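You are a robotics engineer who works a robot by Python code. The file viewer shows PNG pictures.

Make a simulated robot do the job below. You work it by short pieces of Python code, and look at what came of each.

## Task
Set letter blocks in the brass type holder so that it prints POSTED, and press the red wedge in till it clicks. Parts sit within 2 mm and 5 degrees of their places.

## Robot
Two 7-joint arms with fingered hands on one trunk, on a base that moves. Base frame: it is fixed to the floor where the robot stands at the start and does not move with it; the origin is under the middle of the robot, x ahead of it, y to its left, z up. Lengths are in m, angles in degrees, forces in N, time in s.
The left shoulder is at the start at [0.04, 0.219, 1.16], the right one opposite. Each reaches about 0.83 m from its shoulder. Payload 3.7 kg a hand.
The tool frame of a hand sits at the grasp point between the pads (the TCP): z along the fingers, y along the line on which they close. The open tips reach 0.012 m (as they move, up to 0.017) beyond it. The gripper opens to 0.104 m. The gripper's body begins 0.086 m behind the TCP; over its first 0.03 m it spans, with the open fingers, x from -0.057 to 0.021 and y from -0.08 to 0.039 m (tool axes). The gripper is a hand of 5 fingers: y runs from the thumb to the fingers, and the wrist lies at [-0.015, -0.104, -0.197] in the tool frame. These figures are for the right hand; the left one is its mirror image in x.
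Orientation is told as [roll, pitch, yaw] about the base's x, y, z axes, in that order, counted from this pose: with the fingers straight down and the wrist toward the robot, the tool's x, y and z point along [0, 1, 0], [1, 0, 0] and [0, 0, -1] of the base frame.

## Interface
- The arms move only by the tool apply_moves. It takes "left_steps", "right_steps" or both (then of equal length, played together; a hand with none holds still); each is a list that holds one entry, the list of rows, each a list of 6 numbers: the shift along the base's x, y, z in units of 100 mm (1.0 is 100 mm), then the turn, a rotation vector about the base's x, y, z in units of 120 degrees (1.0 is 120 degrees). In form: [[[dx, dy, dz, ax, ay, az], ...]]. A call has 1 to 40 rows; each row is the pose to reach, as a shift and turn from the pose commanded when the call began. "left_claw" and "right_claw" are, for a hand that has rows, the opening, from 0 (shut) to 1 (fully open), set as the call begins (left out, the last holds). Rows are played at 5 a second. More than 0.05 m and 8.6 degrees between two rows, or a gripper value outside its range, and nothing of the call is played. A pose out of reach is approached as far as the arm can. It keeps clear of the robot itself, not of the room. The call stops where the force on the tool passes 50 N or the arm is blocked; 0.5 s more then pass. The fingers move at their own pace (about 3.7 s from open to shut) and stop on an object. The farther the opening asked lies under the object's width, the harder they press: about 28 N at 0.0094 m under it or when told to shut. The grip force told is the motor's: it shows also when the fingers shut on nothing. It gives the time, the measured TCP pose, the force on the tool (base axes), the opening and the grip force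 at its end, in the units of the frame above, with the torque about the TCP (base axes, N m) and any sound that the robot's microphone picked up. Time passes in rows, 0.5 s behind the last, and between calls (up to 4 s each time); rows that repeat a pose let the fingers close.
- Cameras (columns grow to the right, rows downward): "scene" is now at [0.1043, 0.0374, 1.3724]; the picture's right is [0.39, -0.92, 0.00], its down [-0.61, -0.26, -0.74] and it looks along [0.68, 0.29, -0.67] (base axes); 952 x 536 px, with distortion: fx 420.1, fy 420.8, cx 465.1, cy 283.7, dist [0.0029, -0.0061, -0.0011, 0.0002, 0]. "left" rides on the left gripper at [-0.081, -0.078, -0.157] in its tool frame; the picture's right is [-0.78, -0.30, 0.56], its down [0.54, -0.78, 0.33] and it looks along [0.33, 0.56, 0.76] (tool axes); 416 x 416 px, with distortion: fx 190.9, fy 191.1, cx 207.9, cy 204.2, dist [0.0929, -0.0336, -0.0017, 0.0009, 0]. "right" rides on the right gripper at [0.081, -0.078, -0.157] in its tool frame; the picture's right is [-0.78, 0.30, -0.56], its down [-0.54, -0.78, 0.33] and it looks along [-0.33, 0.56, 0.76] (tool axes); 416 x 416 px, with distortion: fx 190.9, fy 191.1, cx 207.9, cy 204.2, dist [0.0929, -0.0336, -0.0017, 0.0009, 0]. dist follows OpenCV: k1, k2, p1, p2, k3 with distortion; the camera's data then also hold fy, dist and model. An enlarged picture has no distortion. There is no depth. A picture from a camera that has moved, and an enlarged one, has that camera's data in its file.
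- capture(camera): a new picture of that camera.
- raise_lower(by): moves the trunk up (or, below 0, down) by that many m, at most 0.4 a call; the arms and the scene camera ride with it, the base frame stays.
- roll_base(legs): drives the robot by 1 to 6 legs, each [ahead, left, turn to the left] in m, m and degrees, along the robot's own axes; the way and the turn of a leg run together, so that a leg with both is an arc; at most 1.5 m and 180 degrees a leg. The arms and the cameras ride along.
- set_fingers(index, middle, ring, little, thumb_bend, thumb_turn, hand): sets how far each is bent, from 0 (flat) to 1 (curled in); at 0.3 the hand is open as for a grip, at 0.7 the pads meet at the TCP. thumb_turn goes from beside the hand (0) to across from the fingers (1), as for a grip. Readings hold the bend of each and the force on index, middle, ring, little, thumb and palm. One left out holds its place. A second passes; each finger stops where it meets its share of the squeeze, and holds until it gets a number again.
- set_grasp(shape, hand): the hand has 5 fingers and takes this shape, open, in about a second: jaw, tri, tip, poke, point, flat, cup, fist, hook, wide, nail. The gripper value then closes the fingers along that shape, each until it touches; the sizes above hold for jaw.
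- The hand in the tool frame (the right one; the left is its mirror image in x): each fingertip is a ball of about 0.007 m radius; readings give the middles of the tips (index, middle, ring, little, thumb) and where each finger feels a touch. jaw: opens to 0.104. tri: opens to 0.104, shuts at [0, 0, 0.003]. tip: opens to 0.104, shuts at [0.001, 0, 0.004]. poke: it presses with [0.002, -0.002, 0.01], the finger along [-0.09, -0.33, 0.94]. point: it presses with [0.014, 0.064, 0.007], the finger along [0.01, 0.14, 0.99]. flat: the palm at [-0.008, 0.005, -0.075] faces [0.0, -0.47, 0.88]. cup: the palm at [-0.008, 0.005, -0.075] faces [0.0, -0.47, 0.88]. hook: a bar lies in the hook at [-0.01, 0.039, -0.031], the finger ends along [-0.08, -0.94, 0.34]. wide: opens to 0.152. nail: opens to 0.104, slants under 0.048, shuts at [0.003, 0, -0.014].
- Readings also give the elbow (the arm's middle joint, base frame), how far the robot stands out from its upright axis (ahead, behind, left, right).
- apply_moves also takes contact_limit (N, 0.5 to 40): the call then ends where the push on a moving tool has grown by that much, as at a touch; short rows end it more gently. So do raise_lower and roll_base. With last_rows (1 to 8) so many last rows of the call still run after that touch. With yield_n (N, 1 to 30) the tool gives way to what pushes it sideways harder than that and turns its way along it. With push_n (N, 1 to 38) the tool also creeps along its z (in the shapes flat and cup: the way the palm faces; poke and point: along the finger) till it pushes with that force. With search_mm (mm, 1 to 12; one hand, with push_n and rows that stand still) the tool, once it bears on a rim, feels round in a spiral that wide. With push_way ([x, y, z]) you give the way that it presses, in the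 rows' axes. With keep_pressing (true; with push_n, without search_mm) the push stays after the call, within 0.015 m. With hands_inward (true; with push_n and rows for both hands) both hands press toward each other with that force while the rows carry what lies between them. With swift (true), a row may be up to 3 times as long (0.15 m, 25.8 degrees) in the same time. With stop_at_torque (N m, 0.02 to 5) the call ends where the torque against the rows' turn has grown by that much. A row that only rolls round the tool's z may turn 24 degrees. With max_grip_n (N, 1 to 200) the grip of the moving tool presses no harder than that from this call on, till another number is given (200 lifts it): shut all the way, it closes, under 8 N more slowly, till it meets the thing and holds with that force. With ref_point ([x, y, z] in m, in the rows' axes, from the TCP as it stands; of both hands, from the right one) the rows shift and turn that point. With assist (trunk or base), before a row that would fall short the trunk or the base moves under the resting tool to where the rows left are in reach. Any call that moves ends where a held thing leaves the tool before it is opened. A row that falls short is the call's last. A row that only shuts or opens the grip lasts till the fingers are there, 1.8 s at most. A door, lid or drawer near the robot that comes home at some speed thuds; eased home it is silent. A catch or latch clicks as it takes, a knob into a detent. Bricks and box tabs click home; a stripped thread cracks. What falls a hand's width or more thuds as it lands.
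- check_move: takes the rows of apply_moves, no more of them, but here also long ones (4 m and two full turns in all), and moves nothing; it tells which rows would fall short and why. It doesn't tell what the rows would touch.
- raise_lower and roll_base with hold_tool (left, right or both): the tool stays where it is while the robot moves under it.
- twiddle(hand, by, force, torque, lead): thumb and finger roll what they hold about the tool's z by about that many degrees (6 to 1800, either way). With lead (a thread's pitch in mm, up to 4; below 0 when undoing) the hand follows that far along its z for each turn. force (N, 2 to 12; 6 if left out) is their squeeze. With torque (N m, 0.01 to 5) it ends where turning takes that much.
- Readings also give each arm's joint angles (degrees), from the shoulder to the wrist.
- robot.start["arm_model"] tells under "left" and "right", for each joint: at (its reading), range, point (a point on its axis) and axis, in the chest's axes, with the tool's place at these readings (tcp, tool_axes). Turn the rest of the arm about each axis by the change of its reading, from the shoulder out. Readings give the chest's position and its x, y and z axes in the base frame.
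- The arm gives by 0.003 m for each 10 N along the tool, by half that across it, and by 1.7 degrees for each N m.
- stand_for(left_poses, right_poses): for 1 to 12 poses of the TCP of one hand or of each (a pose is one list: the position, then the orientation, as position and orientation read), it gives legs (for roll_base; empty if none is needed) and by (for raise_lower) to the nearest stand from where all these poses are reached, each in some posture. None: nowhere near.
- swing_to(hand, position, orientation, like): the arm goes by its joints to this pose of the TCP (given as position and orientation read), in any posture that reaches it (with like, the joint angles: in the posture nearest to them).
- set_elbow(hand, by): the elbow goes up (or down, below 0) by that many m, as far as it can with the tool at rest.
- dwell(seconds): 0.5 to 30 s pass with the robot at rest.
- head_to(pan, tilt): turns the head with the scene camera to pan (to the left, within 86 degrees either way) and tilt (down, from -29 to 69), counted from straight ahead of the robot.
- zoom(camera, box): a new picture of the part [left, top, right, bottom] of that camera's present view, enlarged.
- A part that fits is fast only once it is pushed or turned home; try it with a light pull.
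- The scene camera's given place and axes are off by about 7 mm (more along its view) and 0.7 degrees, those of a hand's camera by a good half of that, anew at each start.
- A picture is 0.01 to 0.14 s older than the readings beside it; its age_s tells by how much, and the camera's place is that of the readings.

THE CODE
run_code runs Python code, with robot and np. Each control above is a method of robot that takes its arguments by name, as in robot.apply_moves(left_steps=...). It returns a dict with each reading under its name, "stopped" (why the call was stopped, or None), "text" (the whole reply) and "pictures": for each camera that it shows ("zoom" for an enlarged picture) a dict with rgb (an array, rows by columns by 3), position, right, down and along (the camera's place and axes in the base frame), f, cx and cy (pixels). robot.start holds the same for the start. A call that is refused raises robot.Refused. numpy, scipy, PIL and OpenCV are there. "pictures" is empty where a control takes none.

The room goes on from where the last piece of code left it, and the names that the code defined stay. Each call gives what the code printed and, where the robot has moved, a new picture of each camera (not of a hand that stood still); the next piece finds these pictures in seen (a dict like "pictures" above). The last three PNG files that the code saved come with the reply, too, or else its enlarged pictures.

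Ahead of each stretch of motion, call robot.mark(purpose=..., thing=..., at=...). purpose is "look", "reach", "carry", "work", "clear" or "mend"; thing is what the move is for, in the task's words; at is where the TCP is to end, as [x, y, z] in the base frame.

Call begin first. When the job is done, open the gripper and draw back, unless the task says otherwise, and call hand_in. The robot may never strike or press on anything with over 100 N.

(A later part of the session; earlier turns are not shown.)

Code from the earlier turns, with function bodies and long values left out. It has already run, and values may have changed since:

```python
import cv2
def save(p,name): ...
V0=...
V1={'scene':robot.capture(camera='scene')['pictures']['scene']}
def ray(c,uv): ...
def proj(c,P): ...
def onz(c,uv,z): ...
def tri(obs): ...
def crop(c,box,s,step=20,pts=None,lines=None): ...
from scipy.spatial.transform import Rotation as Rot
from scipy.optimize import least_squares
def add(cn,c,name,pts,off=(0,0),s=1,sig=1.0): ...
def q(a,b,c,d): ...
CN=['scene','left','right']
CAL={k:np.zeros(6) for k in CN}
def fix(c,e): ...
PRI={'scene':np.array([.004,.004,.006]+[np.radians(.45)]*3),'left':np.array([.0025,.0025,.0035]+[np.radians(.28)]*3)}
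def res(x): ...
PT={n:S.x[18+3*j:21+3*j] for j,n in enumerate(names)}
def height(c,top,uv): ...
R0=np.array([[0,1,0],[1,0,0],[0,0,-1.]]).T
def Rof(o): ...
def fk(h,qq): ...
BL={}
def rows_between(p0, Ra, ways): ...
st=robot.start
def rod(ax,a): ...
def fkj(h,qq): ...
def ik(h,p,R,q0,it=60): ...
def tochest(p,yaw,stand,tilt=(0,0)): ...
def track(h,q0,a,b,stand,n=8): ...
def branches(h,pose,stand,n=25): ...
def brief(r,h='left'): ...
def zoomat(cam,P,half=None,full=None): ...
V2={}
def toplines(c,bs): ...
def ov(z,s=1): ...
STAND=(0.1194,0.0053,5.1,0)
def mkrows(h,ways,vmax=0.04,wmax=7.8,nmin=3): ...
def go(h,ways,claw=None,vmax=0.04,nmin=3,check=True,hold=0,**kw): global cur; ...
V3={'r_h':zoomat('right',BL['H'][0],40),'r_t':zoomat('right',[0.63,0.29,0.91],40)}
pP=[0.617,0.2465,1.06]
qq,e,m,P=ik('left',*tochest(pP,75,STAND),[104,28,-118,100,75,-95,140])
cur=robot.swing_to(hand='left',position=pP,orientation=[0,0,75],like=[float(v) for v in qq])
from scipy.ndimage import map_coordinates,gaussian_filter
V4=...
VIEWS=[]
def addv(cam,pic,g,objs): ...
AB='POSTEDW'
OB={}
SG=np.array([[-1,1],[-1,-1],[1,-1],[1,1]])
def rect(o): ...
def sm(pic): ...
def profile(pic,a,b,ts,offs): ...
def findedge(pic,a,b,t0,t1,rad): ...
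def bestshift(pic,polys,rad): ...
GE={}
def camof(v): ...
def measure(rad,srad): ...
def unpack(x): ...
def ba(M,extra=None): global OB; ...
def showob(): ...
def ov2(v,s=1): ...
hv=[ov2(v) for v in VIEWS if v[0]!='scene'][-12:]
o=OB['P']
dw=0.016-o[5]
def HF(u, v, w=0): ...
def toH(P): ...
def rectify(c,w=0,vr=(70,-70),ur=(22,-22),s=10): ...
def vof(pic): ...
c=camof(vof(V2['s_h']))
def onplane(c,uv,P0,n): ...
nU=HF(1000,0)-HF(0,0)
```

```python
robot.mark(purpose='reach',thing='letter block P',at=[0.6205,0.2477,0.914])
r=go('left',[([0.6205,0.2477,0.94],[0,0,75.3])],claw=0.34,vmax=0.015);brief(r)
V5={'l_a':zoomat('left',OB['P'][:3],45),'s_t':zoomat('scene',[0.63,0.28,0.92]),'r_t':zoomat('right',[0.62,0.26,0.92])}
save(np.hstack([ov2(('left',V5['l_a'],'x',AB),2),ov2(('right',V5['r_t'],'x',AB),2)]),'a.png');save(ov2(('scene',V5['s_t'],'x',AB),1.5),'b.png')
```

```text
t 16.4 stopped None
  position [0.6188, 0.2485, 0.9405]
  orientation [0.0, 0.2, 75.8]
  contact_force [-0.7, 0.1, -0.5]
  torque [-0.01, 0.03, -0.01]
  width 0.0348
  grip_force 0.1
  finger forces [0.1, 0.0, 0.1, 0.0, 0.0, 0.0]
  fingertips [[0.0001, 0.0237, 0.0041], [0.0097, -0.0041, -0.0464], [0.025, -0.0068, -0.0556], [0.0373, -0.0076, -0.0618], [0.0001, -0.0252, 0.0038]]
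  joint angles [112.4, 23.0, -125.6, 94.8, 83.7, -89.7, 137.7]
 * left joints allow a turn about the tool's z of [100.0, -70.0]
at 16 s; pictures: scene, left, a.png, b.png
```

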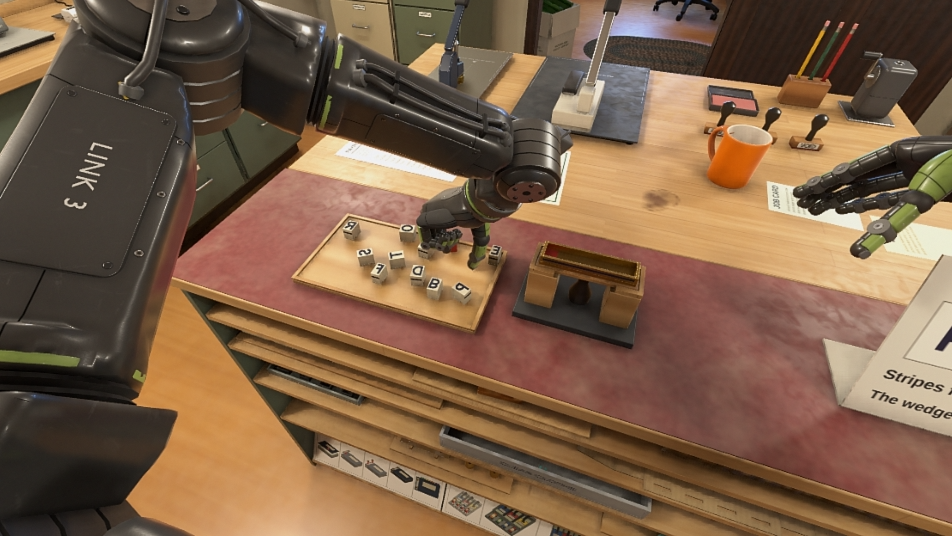

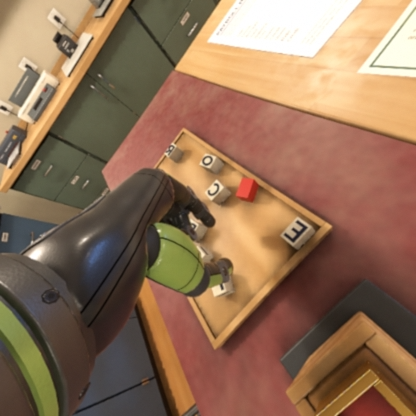

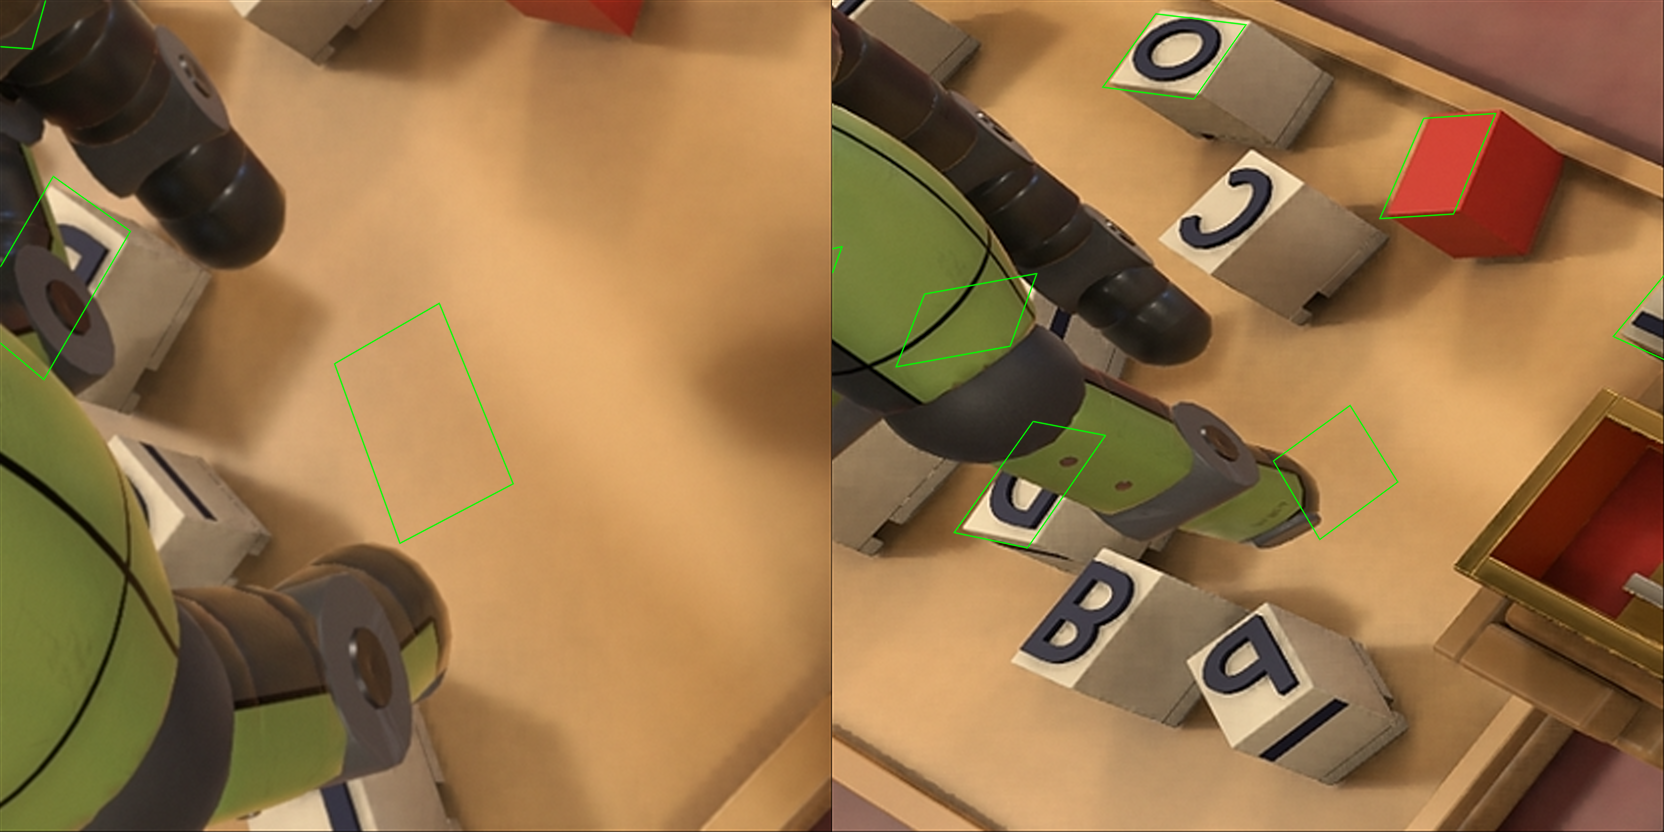

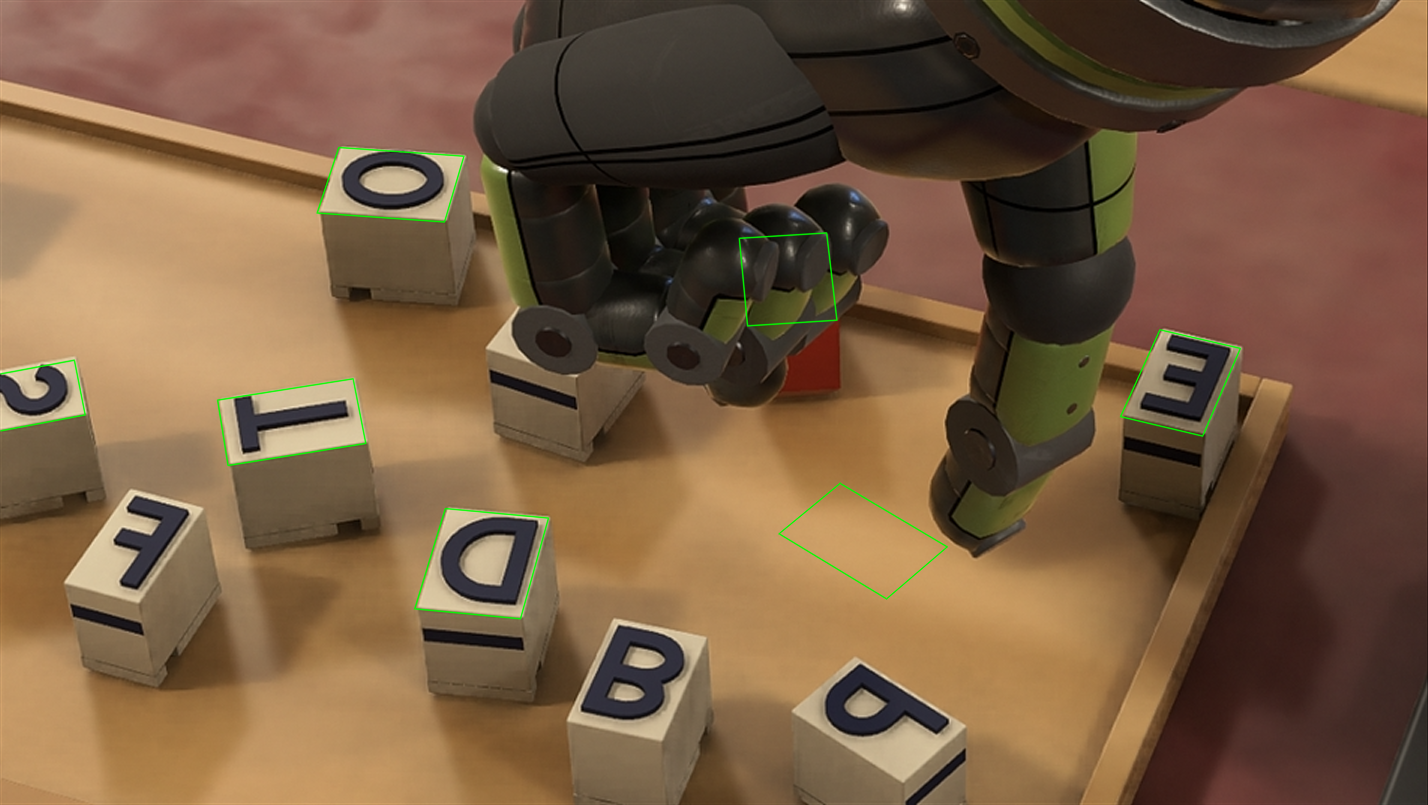

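```python
print(cur['text'][-400:]);print(cur['pictures'].keys())
cs=fix(V5['s_t'],'scene')
pp=np.array([onz(cs,np.array(uv)/1.5,0.9107) for uv in [(904,783),(966,727),(855,658),(793,711)]]);print(pp,pp.mean(0));d=pp[2]+pp[3]-pp[0]-pp[1];print(np.degrees(np.arctan2(d[1],d[0])))
NOW={b:OB[b].copy() for b in OB}
NOW['P'][:2]=pp.mean(0)[:2];NOW['P'][3]=np.arctan2(d[1],d[0])
def fitflat(b,cams,srad=3):
    o=NOW[b].copy()
    for rad in (3,2,1.8):
        M=[]
        for c in cams:
            p=proj(c,rect(o))
            if rad==3: p=p+bestshift(c,[p],srad)
            for i in range(4):
                for t0,t1 in ((.08,.5),(.5,.92)):
                    f=findedge(c,p[i],p[(i+1)%4],t0,t1,rad)
                    if f: M.append((c,i,f[0]))
        def res(x):
            oo=o.copy();oo[[0,1,3]]=x;C=rect(oo);r=[]
            for c,i,uv in M:
                p=proj(c,C[[i,(i+1)%4]]);d=p[1]-p[0];e=uv-p[0];r.append((d[0]*e[1]-d[1]*e[0])/np.linalg.norm(d))
            return np.array(r)
        S=least_squares(res,o[[0,1,3]],loss='cauchy',f_scale=0.7,x_scale=[.001,.001,.05]);o[[0,1,3]]=S.x
    return o,np.sqrt(np.mean(S.fun**2))
z=zoomat('scene',[0.61,0.27,0.91]);zh=zoomat('scene',OB['H'][:3])
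for b in 'PDEOT':
    o,e=fitflat(b,[fix(z,'scene')]);print(b,o[:2],np.degrees(o[3]),(o-OB[b])[:2]*1000,e)
    if b=='P': NOW['P']=o
o,e=fitflat('H',[fix(zh,'scene')]);print('H',(o-OB['H'])[:4]*1000,e)
o,e=fitflat('P',[fix(V5['r_t'],'right')]);print(o[:2],np.degrees(o[3]),e)
def ovn(c,bs,s=1):
    L=[]
    for b in bs:
        p=proj(c,rect(NOW[b]));L+=[(p[i],p[(i+1)%4]) for i in range(4)]
    h,w=c['rgb'].shape[:2];return crop(c,(0,0,w,h),s,0,lines=L)
save(np.vstack([ovn(fix(z,'scene'),AB),ovn(fix(zh,'scene'),'H')]),'a.png')
for rr in (st,cur):
    if 'left' in rr['pictures']:
        c=rr['pictures']['left'];R=Rof(rr['left_orientation']);print(R.T@(c['position']-rr['left_position']),(R.T@np.stack([c['right'],c['down'],c['along']],1)).T.ravel())
print(cur['pictures'].get('left',{}).get('position'),V5['l_a']['position'],robot.capture(camera='left')['pictures']['left']['position'])
```

```text
, -145.8]
right_elbow: [0.4058, -0.4296, 1.1427]
left joints allow a turn about the tool's z of: [100.0, -70.0]
trunk travel left (down, up): [-0.397, 0.075]
robot x, y, heading: [0.1194, 0.0053, 5.1]
stands out: [0.643, 0.345, 0.403, 0.532]
chest position: [0.1224, 0.0046, 1.16]
chest axes: [[0.9962, 0.0871, -0.0028], [-0.0871, 0.9962, 0.0009], [0.0028, -0.0006, 1.0]]
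head pan, tilt: [20.0, 46.9]
dict_keys([])
[[0.5739 0.2178 0.9107]
 [0.5891 0.2139 0.9107]
 [0.5952 0.2369 0.9107]
 [0.5803 0.2409 0.9107]] [0.5846 0.2274 0.9107]
74.81099668681449
P [0.5846 0.2276] 74.9748684747489 [-35.8619 -20.0852] 0.052540940808401736
D [0.5886 0.3034] 17.86622482651286 [ 0.3251 -0.2371] 0.07451045342241473
E [0.6805 0.2134] 6.063148806335946 [ 0.5283 -0.3174] 0.10355549460947829
O [0.6679 0.3682] -71.23383605211214 [ 0.5216 -0.1363] 0.08492447311617554
T [0.6045 0.3511] 128.7556497285965 [ 0.3056 -0.1638] 0.4315024754425164
H [ 0.318  -0.2252  0.      0.0684] 0.5108570535463821
[0.5856 0.2271] 74.98681579490814 0.04223613077024067
[-0.08   -0.079  -0.1569] [-0.7747 -0.2985  0.5575  0.5361 -0.7775  0.3285  0.3354  0.5534  0.7623]
None [0.6777 0.1534 1.0953] [0.6777 0.1534 1.0953]
at 16 s; pictures: a.png
```

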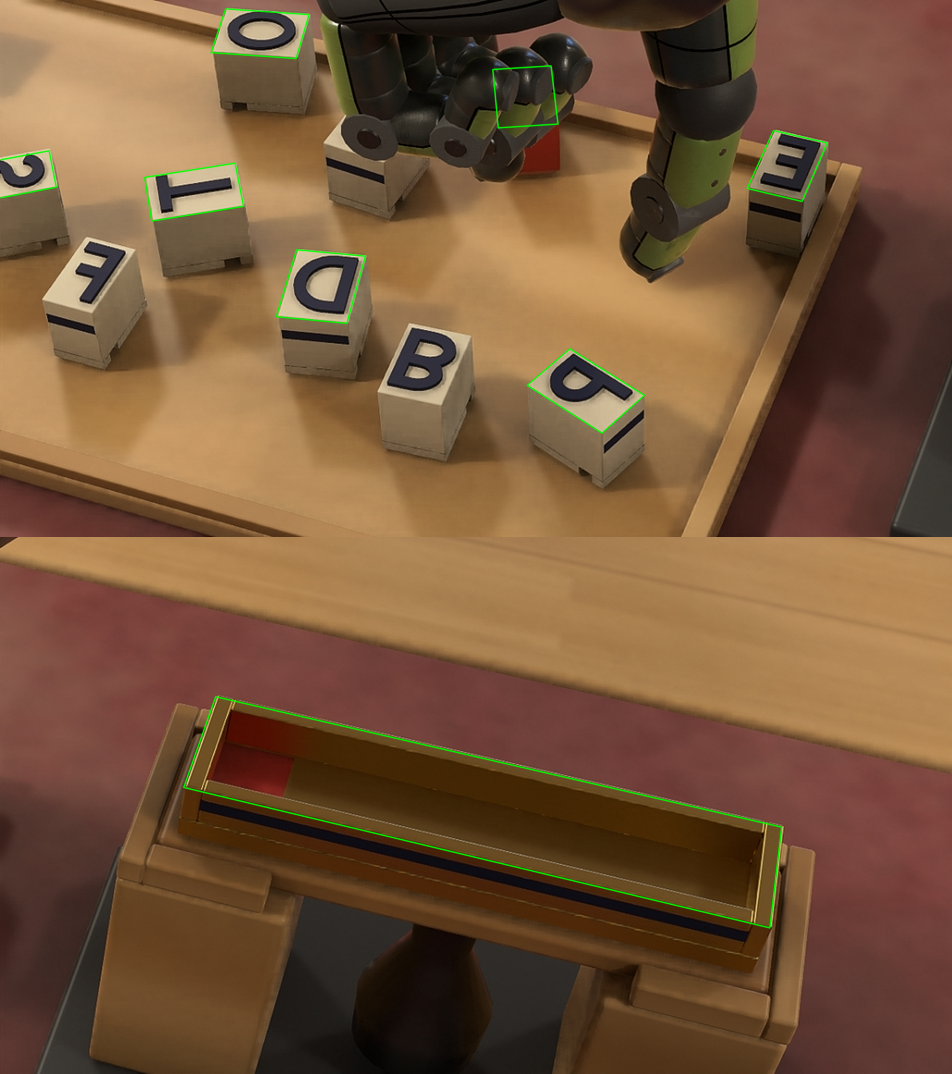

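```python
PAIRS=[([0.3759,0.3172,1.2157],[-0.3,-0.1,0.1],V0['left']),([0.4641,0.3556,1.2168],[-0.1,0.1,5.1],V2['l_a']),([0.6182,0.2454,1.0598],[0.1,-0.2,74.7],V4['l_a']),(cur['left_position'],cur['left_orientation'],V5['l_a'])]
def Rc(c):
    U,_,Vt=np.linalg.svd(np.stack([c['right'],c['down'],c['along']],1));return U@Vt
for p,o,c in PAIRS: print(Rc(c).T@(p-c['position']),np.degrees(Rot.from_matrix(Rc(c).T@Rof(o)).as_rotvec()))
XP=np.mean([Rc(c).T@(p-c['position']) for p,o,c in PAIRS],0);XR=Rot.from_matrix([Rc(c).T@Rof(o) for p,o,c in PAIRS]).mean().as_matrix()
print('cam in tool',-XR.T@XP,XR)
def oof(R): return Rot.from_matrix(R@R0.T).as_euler('xyz',degrees=True)
def tcpof(c): return c['position']+Rc(c)@XP,Rc(c)@XR
p,R=tcpof(V5['l_a']);print(p,oof(R))
tips=p+np.array(cur['left_fingertips'])@R.T
def ovt(c,tips,s=2):
    h,w=c['rgb'].shape[:2];o=crop(c,(0,0,w,h),s,0)
    for t in tips:
        d=t-c['position'];d/=np.linalg.norm(d);a=np.cross(d,[0,0,1.]);a/=np.linalg.norm(a);b=np.cross(d,a)
        th=np.linspace(0,2*np.pi,40)[:,None];pp=proj(c,t+0.007*(np.cos(th)*a+np.sin(th)*b))*s
        cv2.polylines(o,[np.round(pp*16).astype(np.int32)],True,(0,255,255),1,cv2.LINE_AA,4)
    return o
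save(np.hstack([ovt(fix(V5['l_a'],'left'),tips[[0,4]]),ovt(fix(V5['r_t'],'right'),tips[[0,4]])]),'a.png');save(ovt(fix(z,'scene'),tips,1.5),'b.png')
zl=zoomat('left',[0.675,0.25,0.91],45)
for b in 'EW':
    o,e=fitflat(b,[fix(zl,'left')],6);print(b,(o-OB[b])[:2]*1000,e)
```

```text
[0.002  0.033  0.1902] [ 38.6738  38.1991 143.5508]
[0.0006 0.0368 0.189 ] [ 38.3878  38.4713 143.7005]
[0.0008 0.0355 0.1878] [ 38.6322  38.4387 143.7976]
[0.0008 0.0338 0.188 ] [ 38.7322  38.5672 143.5185]
cam in tool [-0.0809 -0.0774 -0.1559] [[-0.7761 -0.2963  0.5566]
 [ 0.5346 -0.7773  0.3317]
 [ 0.3344  0.555   0.7617]]
[0.6181 0.2482 0.9395] [ 0.0901  0.0692 75.739 ]
E [-0.9988 -1.1508] 0.1294806679480038
W [-0.9211 -1.0787] 0.06772555562485222
at 16 s; pictures: a.png, b.png
```

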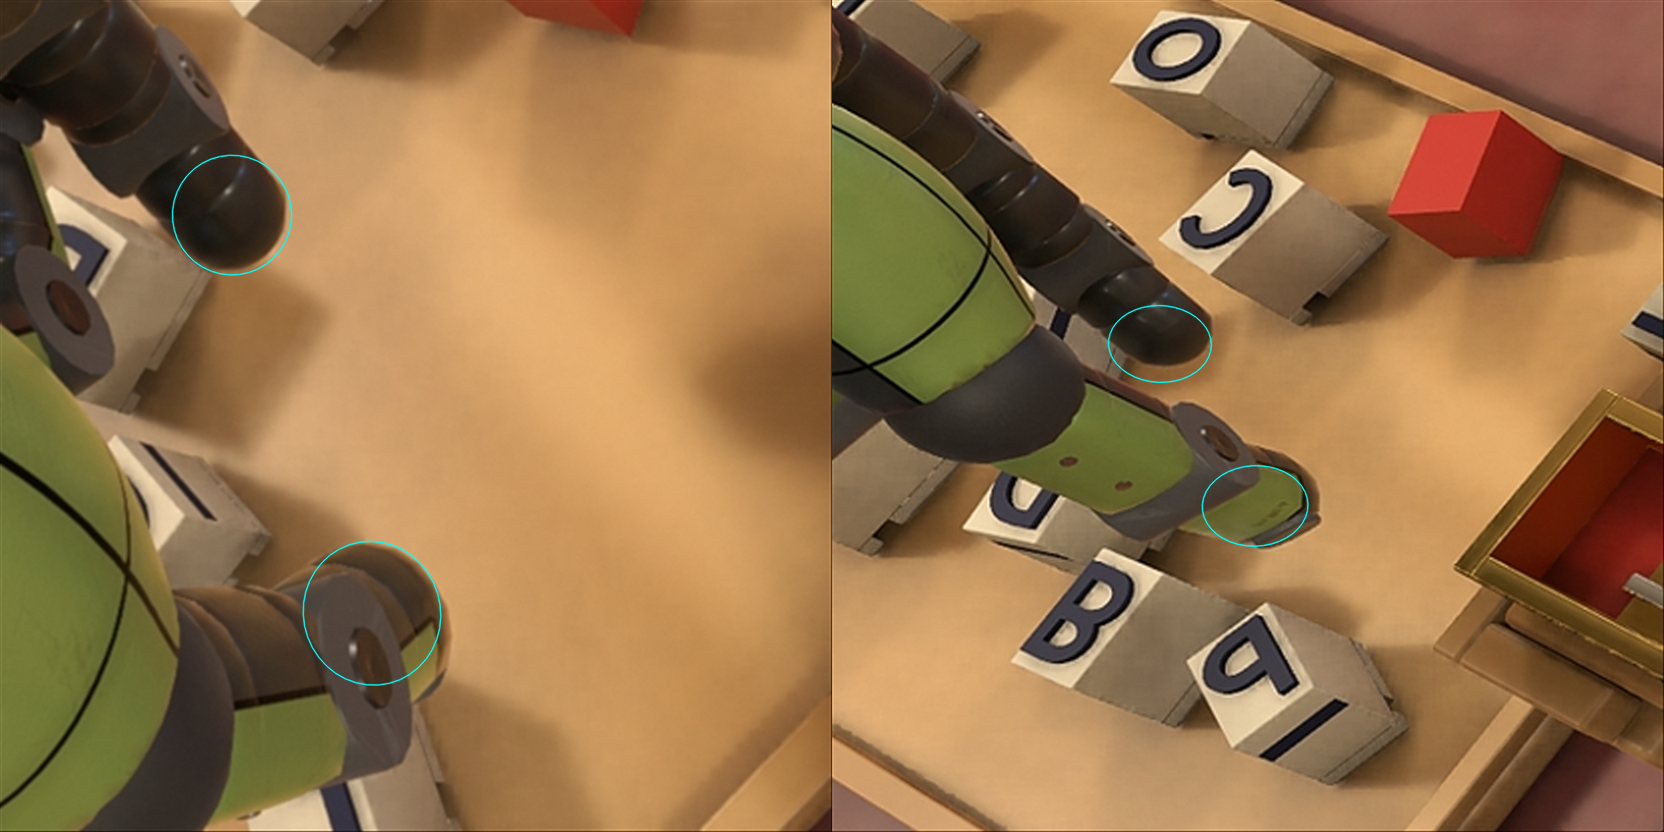

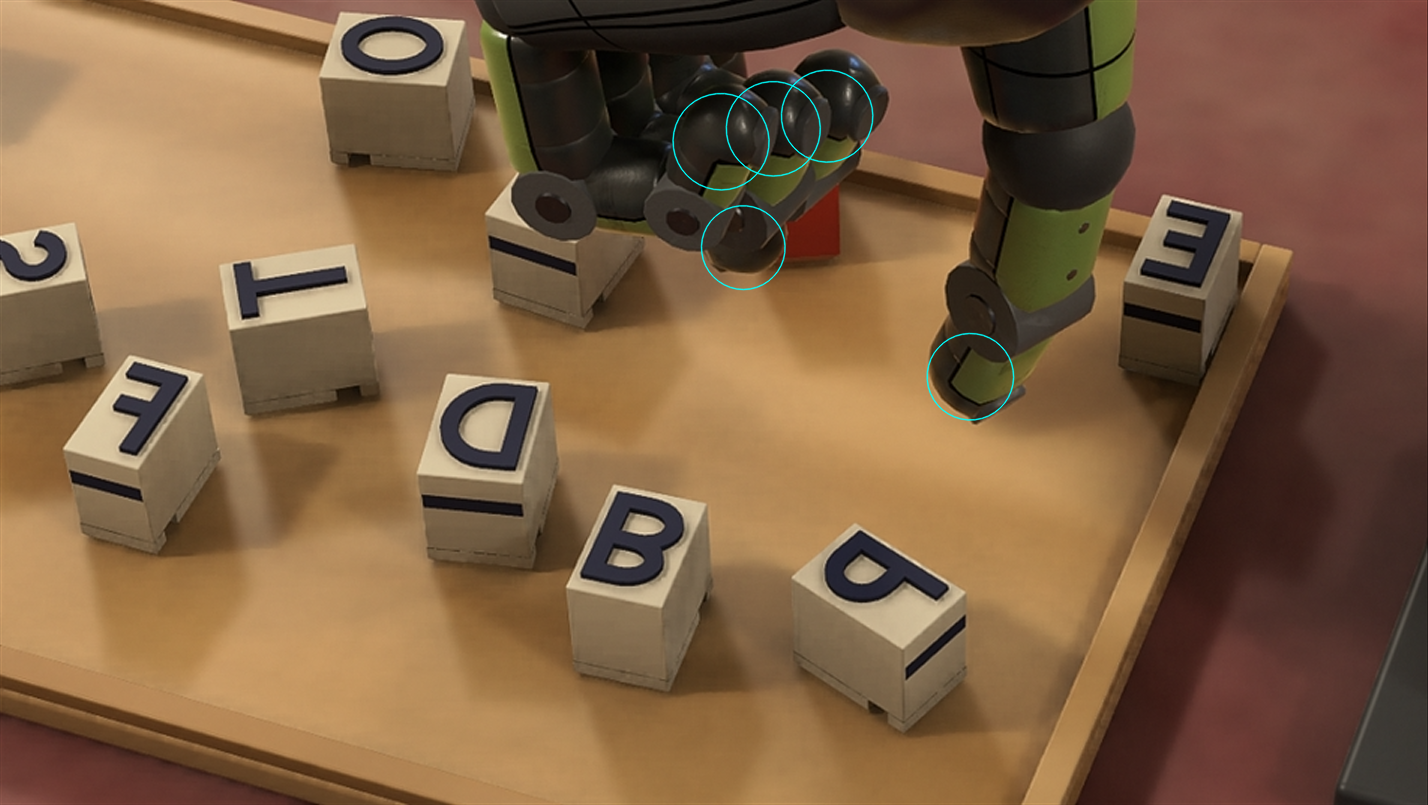

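```python
def register(cam,pics,objs,srad=8,edges=None,verbose=False):
    """small pose correction of one camera from still objects; objs: list per picture"""
    e=np.zeros(6);pri=np.array([.0007]*3+[np.radians(.1)]*3)
    for rad in (3,2):
        M=[]
        for pic,bs in zip(pics,objs):
            c=fix(pic,CAL[cam]+e);polys={b:proj(c,rect(NOW[b])) for b in bs}
            sh=bestshift(pic,polys.values(),srad) if rad==3 and polys else 0;A=[];B=[];U=[]
            for b,p in polys.items():
                p=p+sh;C=rect(NOW[b])
                for i in range(4):
                    ns=10 if (b=='H' and i%2==0) else 3;t=np.linspace(.06,.94,ns+1)
                    for k in range(ns):
                        f=findedge(pic,p[i],p[(i+1)%4],t[k],t[k+1],rad)
                        if f: A.append(C[i]);B.append(C[(i+1)%4]);U.append(f[0])
            if A: M.append((pic,np.array(A),np.array(B),np.array(U)))
        def res(x):
            r=[x/pri]
            for pic,A,B,U in M:
                c=fix(pic,CAL[cam]+x);a=proj(c,A);d=proj(c,B)-a;u=U-a;q_=(d[:,0]*u[:,1]-d[:,1]*u[:,0])/np.linalg.norm(d,axis=1)/0.7
                r.append(np.sign(q_)*np.sqrt(np.log1p(q_*q_)) if robust else q_*0.3)
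            return np.concatenate(r)
        robust=False
        if rad==3: e=least_squares(res,e,x_scale=0.001).x
        robust=True;S=least_squares(res,e,x_scale=0.001);e=S.x
    if verbose: print(cam,'reg',e[:3]*1000,np.degrees(e[3:]),len(S.fun),np.sqrt(np.mean(S.fun**2)))
    return CAL[cam]+e
eL=register('left',[zl],['EW'],verbose=True);eS=register('scene',[z,zh],['DEOT','H'],verbose=True)
zr=zoomat('right',OB['H'][:3],40);eR=register('right',[V5['r_t'],zr],['OW','H'],verbose=True)
ti=tri([(fix(V5['l_a'],eL),(114,105.5)),(fix(V5['r_t'],eR),(164,163.5)),(fix(z,eS),(743/1.5,232/1.5))])
tt=tri([(fix(V5['l_a'],eL),(188,310)),(fix(V5['r_t'],eR),(215.5,246)),(fix(z,eS),(975/1.5,370/1.5))])
tr=np.array(cur['left_position'])+np.array(cur['left_fingertips'])@Rof(cur['left_orientation']).T
print(ti,(ti[0]-tr[0])*1000);print(tt,(tt[0]-tr[4])*1000)
o,e=fitflat('P',[fix(z,eS),fix(V5['r_t'],eR)]);print(o,e);NOW['P']=o
cs=camof(vof(V2['s_t']));C=rect(OB['T'])
print('block h',height(cs,C[3],(195+(790-600)/6,230+757/6)),height(cs,C[0],(195+(1325-600)/6,230+680/6)))
C=rect(OB['W']);print('wedge straight',height(cs,C[0],(540+147/6,135+716/6)),height(cs,C[1],(540+494/6,135+692/6)))
```

```text
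left reg [ 0.1903 -1.16    0.6812] [ 0.0385 -0.0054 -0.0696] 30 0.4176811978374554
scene reg [-0.2107  0.0638  0.1916] [-0.0072 -0.0142 -0.01  ] 77 0.4177933550099578
right reg [-0.8001 -0.6176  0.2421] [-0.0628 -0.0408 -0.123 ] 55 0.4242776579451691
(array([0.6251, 0.2721, 0.9371]), [0.2948745983857741, 0.1832236575432979, 0.1374069245895316]) [0.6229 0.5763 0.7603]
(array([0.613 , 0.2239, 0.9363]), [0.2065600458182783, 0.5105124825460932, 0.36276249181068826]) [ 0.4947 -0.1969 -0.5148]
[0.5845 0.2278 0.9107 1.3053 0.024  0.016 ] 0.37221910010373205
block h (np.float64(0.020773483657509084), array([ 0.0001, -0.0001])) (np.float64(0.021352946096263592), array([-0.0001,  0.0001]))
wedge straight (np.float64(0.017205621353393874), array([ 0.0001, -0.0001])) (np.float64(0.017070986256946252), array([-0.,  0.]))
at 16 s; pictures: 127_zoom.png
```

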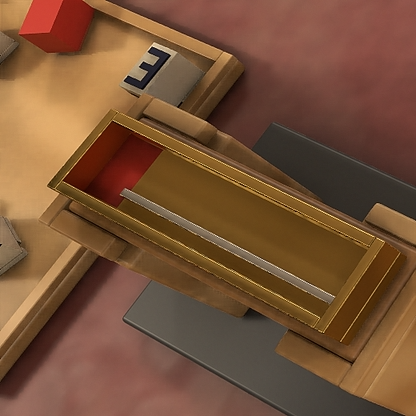

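```python
cs=fix(z,eS)
Bc=np.array([onz(cs,np.array(uv)/1.5,0.9107) for uv in [(613,485),(708,503),(664,606),(567,587)]])
o=NOW['P'];dv=np.array([np.cos(o[3]),np.sin(o[3]),0]);print(Bc,np.linalg.norm(Bc-(o[:3]+0.025*dv),axis=1))
assert np.linalg.norm(Bc-(o[:3]+0.025*dv),axis=1).min()>0.009
g=np.array([0.5842,0.2278,0.9107])
robot.mark(purpose='reach',thing='letter block P',at=[float(v) for v in g])
r=go('left',[(g+[0.001,0.0005,0.020],[0,0,75]),(g+[0,0,0.011],None),(g,None)],vmax=0.010);brief(r)
def look(P,hl=40):
    return {'left':zoomat('left',P,hl),'right':zoomat('right',P),'scene':zoomat('scene',P)}
def showlook(L,bs,E=None,name='a.png'):
    E=E or CAL
    a=np.hstack([ovn(fix(L[k],E[k]),bs,1.5) for k in ('left','right')]);b=ovn(fix(L['scene'],E['scene']),bs,1248/952)
    b=cv2.resize(b,(a.shape[1],b.shape[0])) if b.shape[1]!=a.shape[1] else b
    save(np.vstack([a,b]),name)
L=look(g);showlook(L,'PDE')
```

```text
[[0.5857 0.2775 0.9107]
 [0.5888 0.2613 0.9107]
 [0.5654 0.2572 0.9107]
 [0.5624 0.2734 0.9107]] [0.0262 0.0096 0.0262 0.0358]
t 18.5 stopped None
  position [0.5839, 0.2274, 0.9105]
  orientation [0.1, 0.1, 74.7]
  contact_force [-0.4, 0.0, -0.4]
  torque [-0.03, 0.02, 0.02]
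  width 0.0348
  grip_force 0.1
  finger forces [0.0, 0.0, 0.0, 0.0, 0.0, 0.0]
  fingertips [[0.0001, 0.0237, 0.0041], [0.0097, -0.0041, -0.0464], [0.025, -0.0068, -0.0556], [0.0373, -0.0076, -0.0618], [0.0001, -0.0252, 0.0038]]
  joint angles [109.9, 22.2, -125.5, 102.3, 81.6, -90.1, 146.3]
 * left joints allow a turn about the tool's z of [100.0, -60.0]
at 19 s; pictures: scene, left, a.png
```

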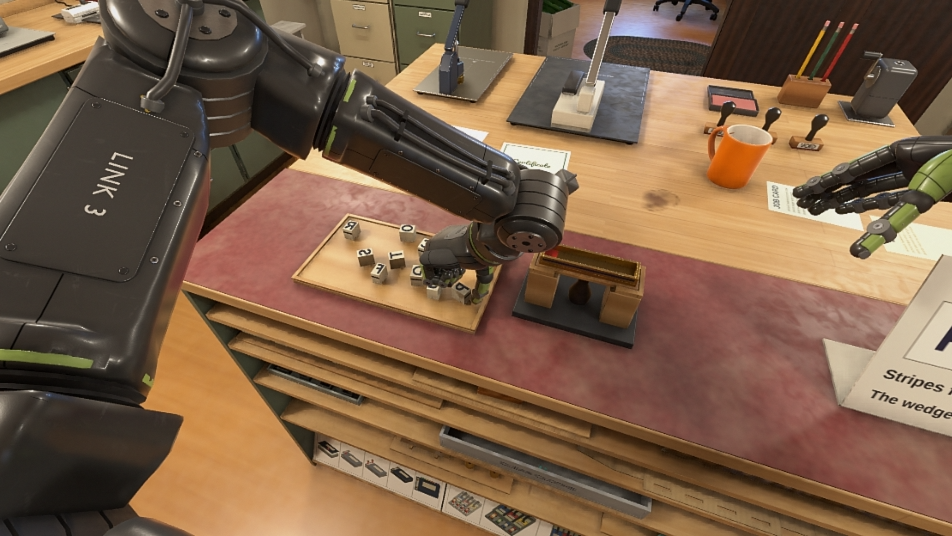

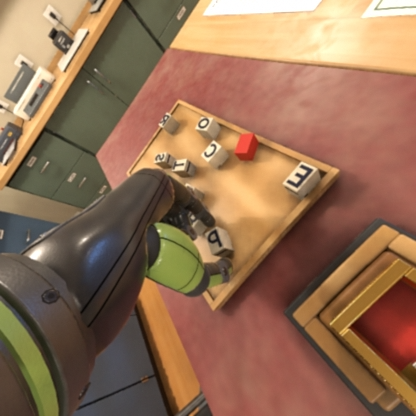

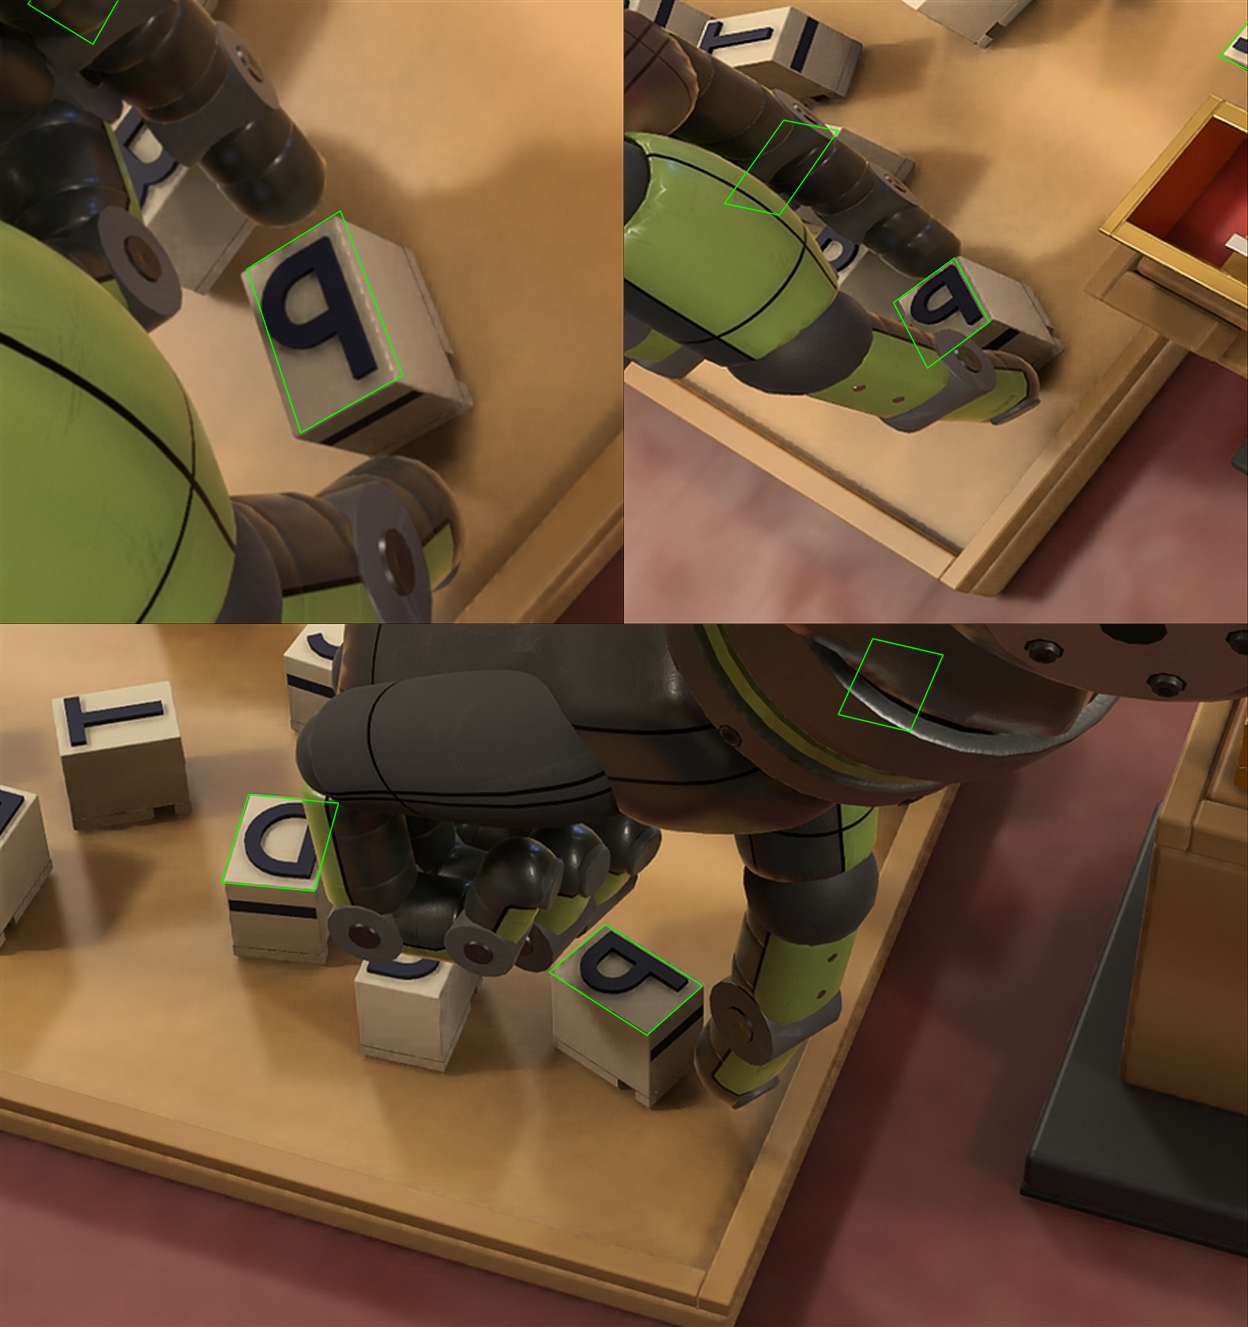

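```python
Z=[0.,0,0,0,0,0]
Lpre=L
cur=robot.apply_moves(left_steps=[[Z]],left_claw=0.0,max_grip_n=10);brief(cur)
L=look(g);showlook(L,'P')
```

```text
t 20.0 stopped None
  position [0.5839, 0.2274, 0.9107]
  orientation [0.1, 0.1, 74.7]
  contact_force [-0.3, -0.1, 0.5]
  torque [0.02, 0.03, 0.01]
  width 0.0231
  grip_force 10.2
  finger forces [8.0, 0.0, 0.1, 0.0, 8.0, 0.0]
  fingertips [[-0.0007, 0.0164, 0.0023], [0.0076, -0.0041, -0.0525], [0.0251, -0.0067, -0.0606], [0.0365, -0.0086, -0.0655], [-0.0007, -0.0162, 0.0025]]
  joint angles [109.9, 22.2, -125.5, 102.3, 81.6, -90.0, 146.3]
 * left_mean force [-0.13, -0.13, 0.09]
 * left_touch [[-0.0015, 0.0131, 0.0029], None, None, None, [-0.0003, -0.0105, 0.003]]
 * right_mean force [0.05, 0.19, -0.09]
 * left joints allow a turn about the tool's z of [100.0, -60.0]
at 20 s; pictures: scene, left, a.png
```

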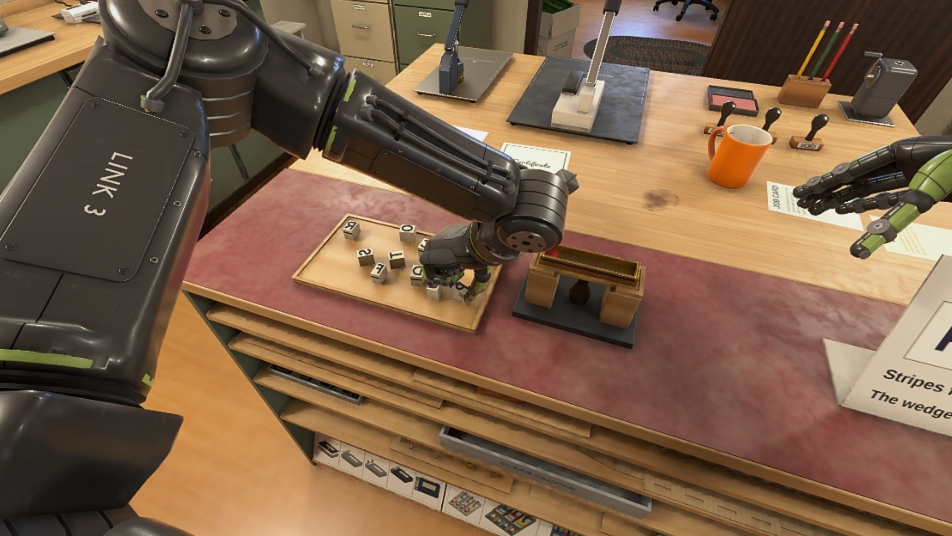

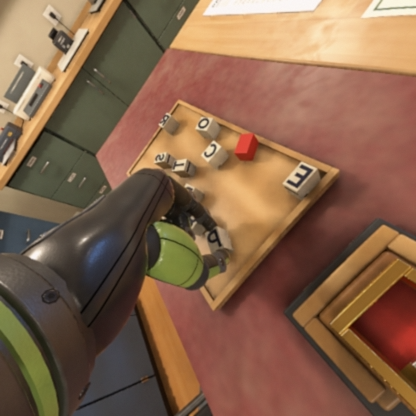

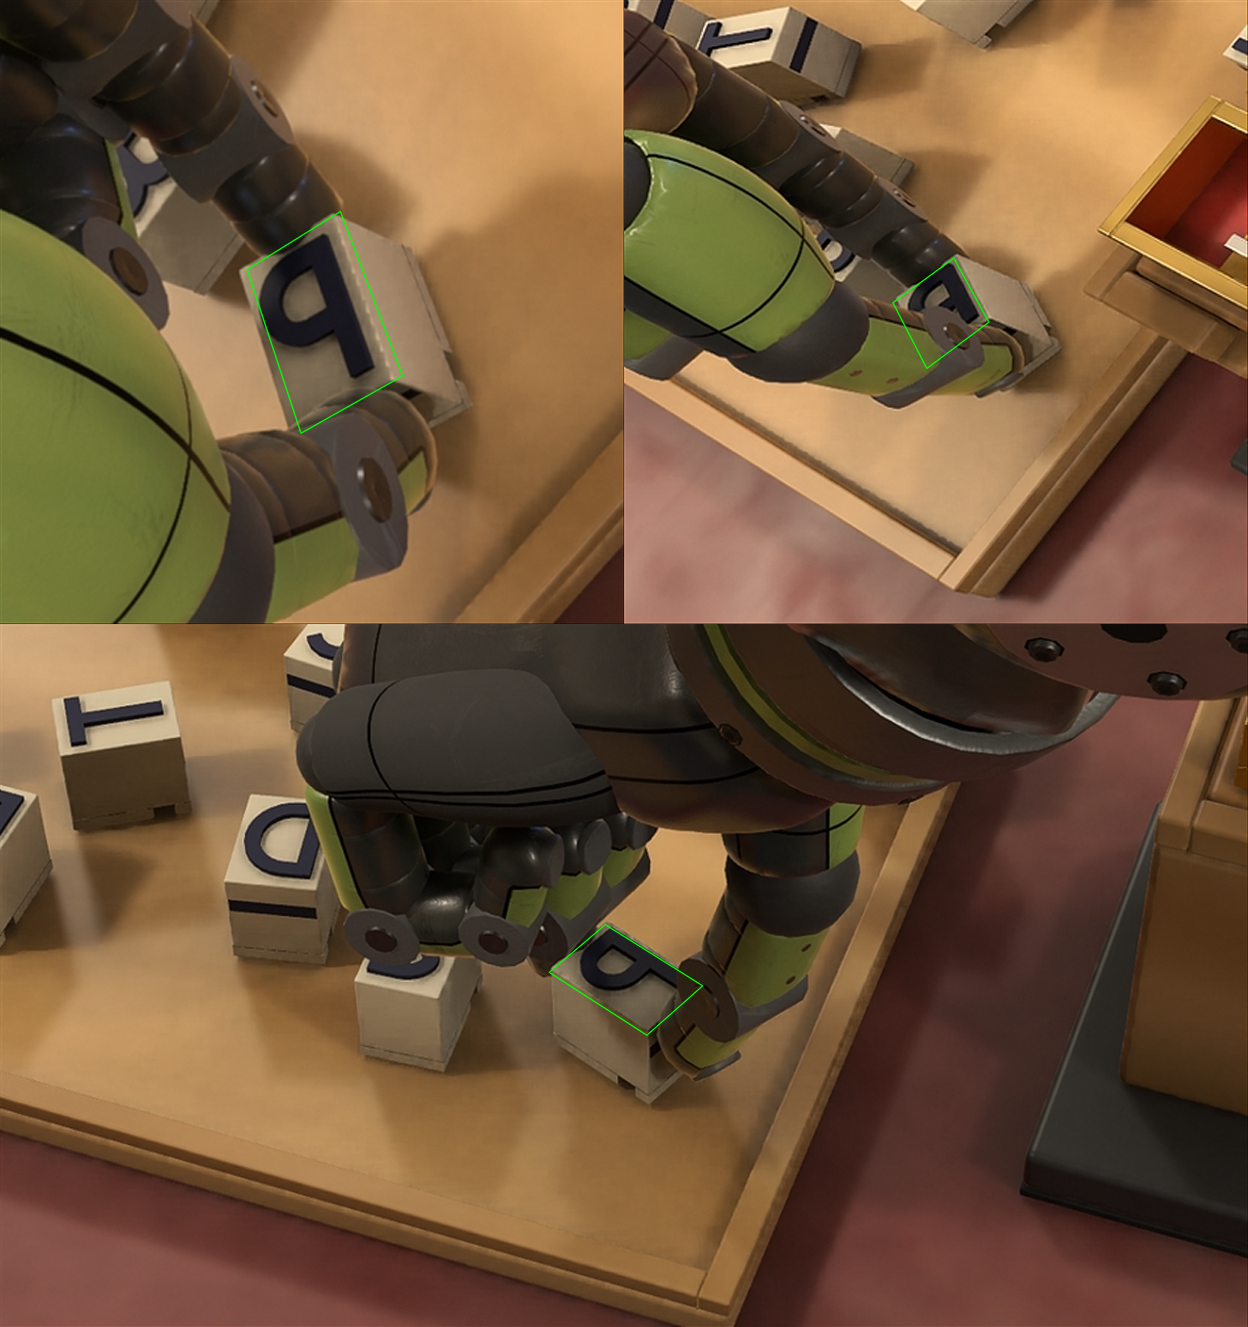

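```python
HY=np.degrees(OB['H'][3])
def F(p): return [float(v) for v in p]
hov=HF(-0.5,-48.2,24.5)
robot.mark(purpose='carry',thing='letter block P',at=F(HF(-0.5,-50.5,11.5)))
r=go('left',[([0.585,0.227,0.955],[0,0,74]),([0.61,0.175,1.025],[0,0,55]),(hov+[-0.002,0.012,0.018],[0,0,HY+3]),(hov,[0,0,HY])],vmax=0.025);brief(r)
L=look(hov-[0,0,0.015],45);showlook(L,'H')
```

```text
t 23.7 stopped None
  position [0.6523, 0.023, 1.0018]
  orientation [-0.3, -0.1, 5.2]
  contact_force [0.5, 0.0, -0.4]
  torque [0.02, -0.03, 0.0]
  width 0.023
  grip_force 9.6
  finger forces [8.0, 0.1, 0.0, 0.0, 8.0, 0.0]
  fingertips [[-0.0007, 0.0164, 0.0023], [0.0071, -0.0036, -0.0591], [0.0251, -0.0046, -0.0663], [0.0376, -0.0054, -0.0698], [-0.0007, -0.0162, 0.0025]]
  joint angles [114.0, 9.7, -112.1, 92.5, 74.8, -66.8, 88.9]
 * left_touch [[-0.0008, 0.0133, 0.003], None, None, None, [0.0004, -0.0111, 0.0027]]
 * left joints allow a turn about the tool's z of [130.0, -90.0]
at 24 s; pictures: scene, left, a.png
```

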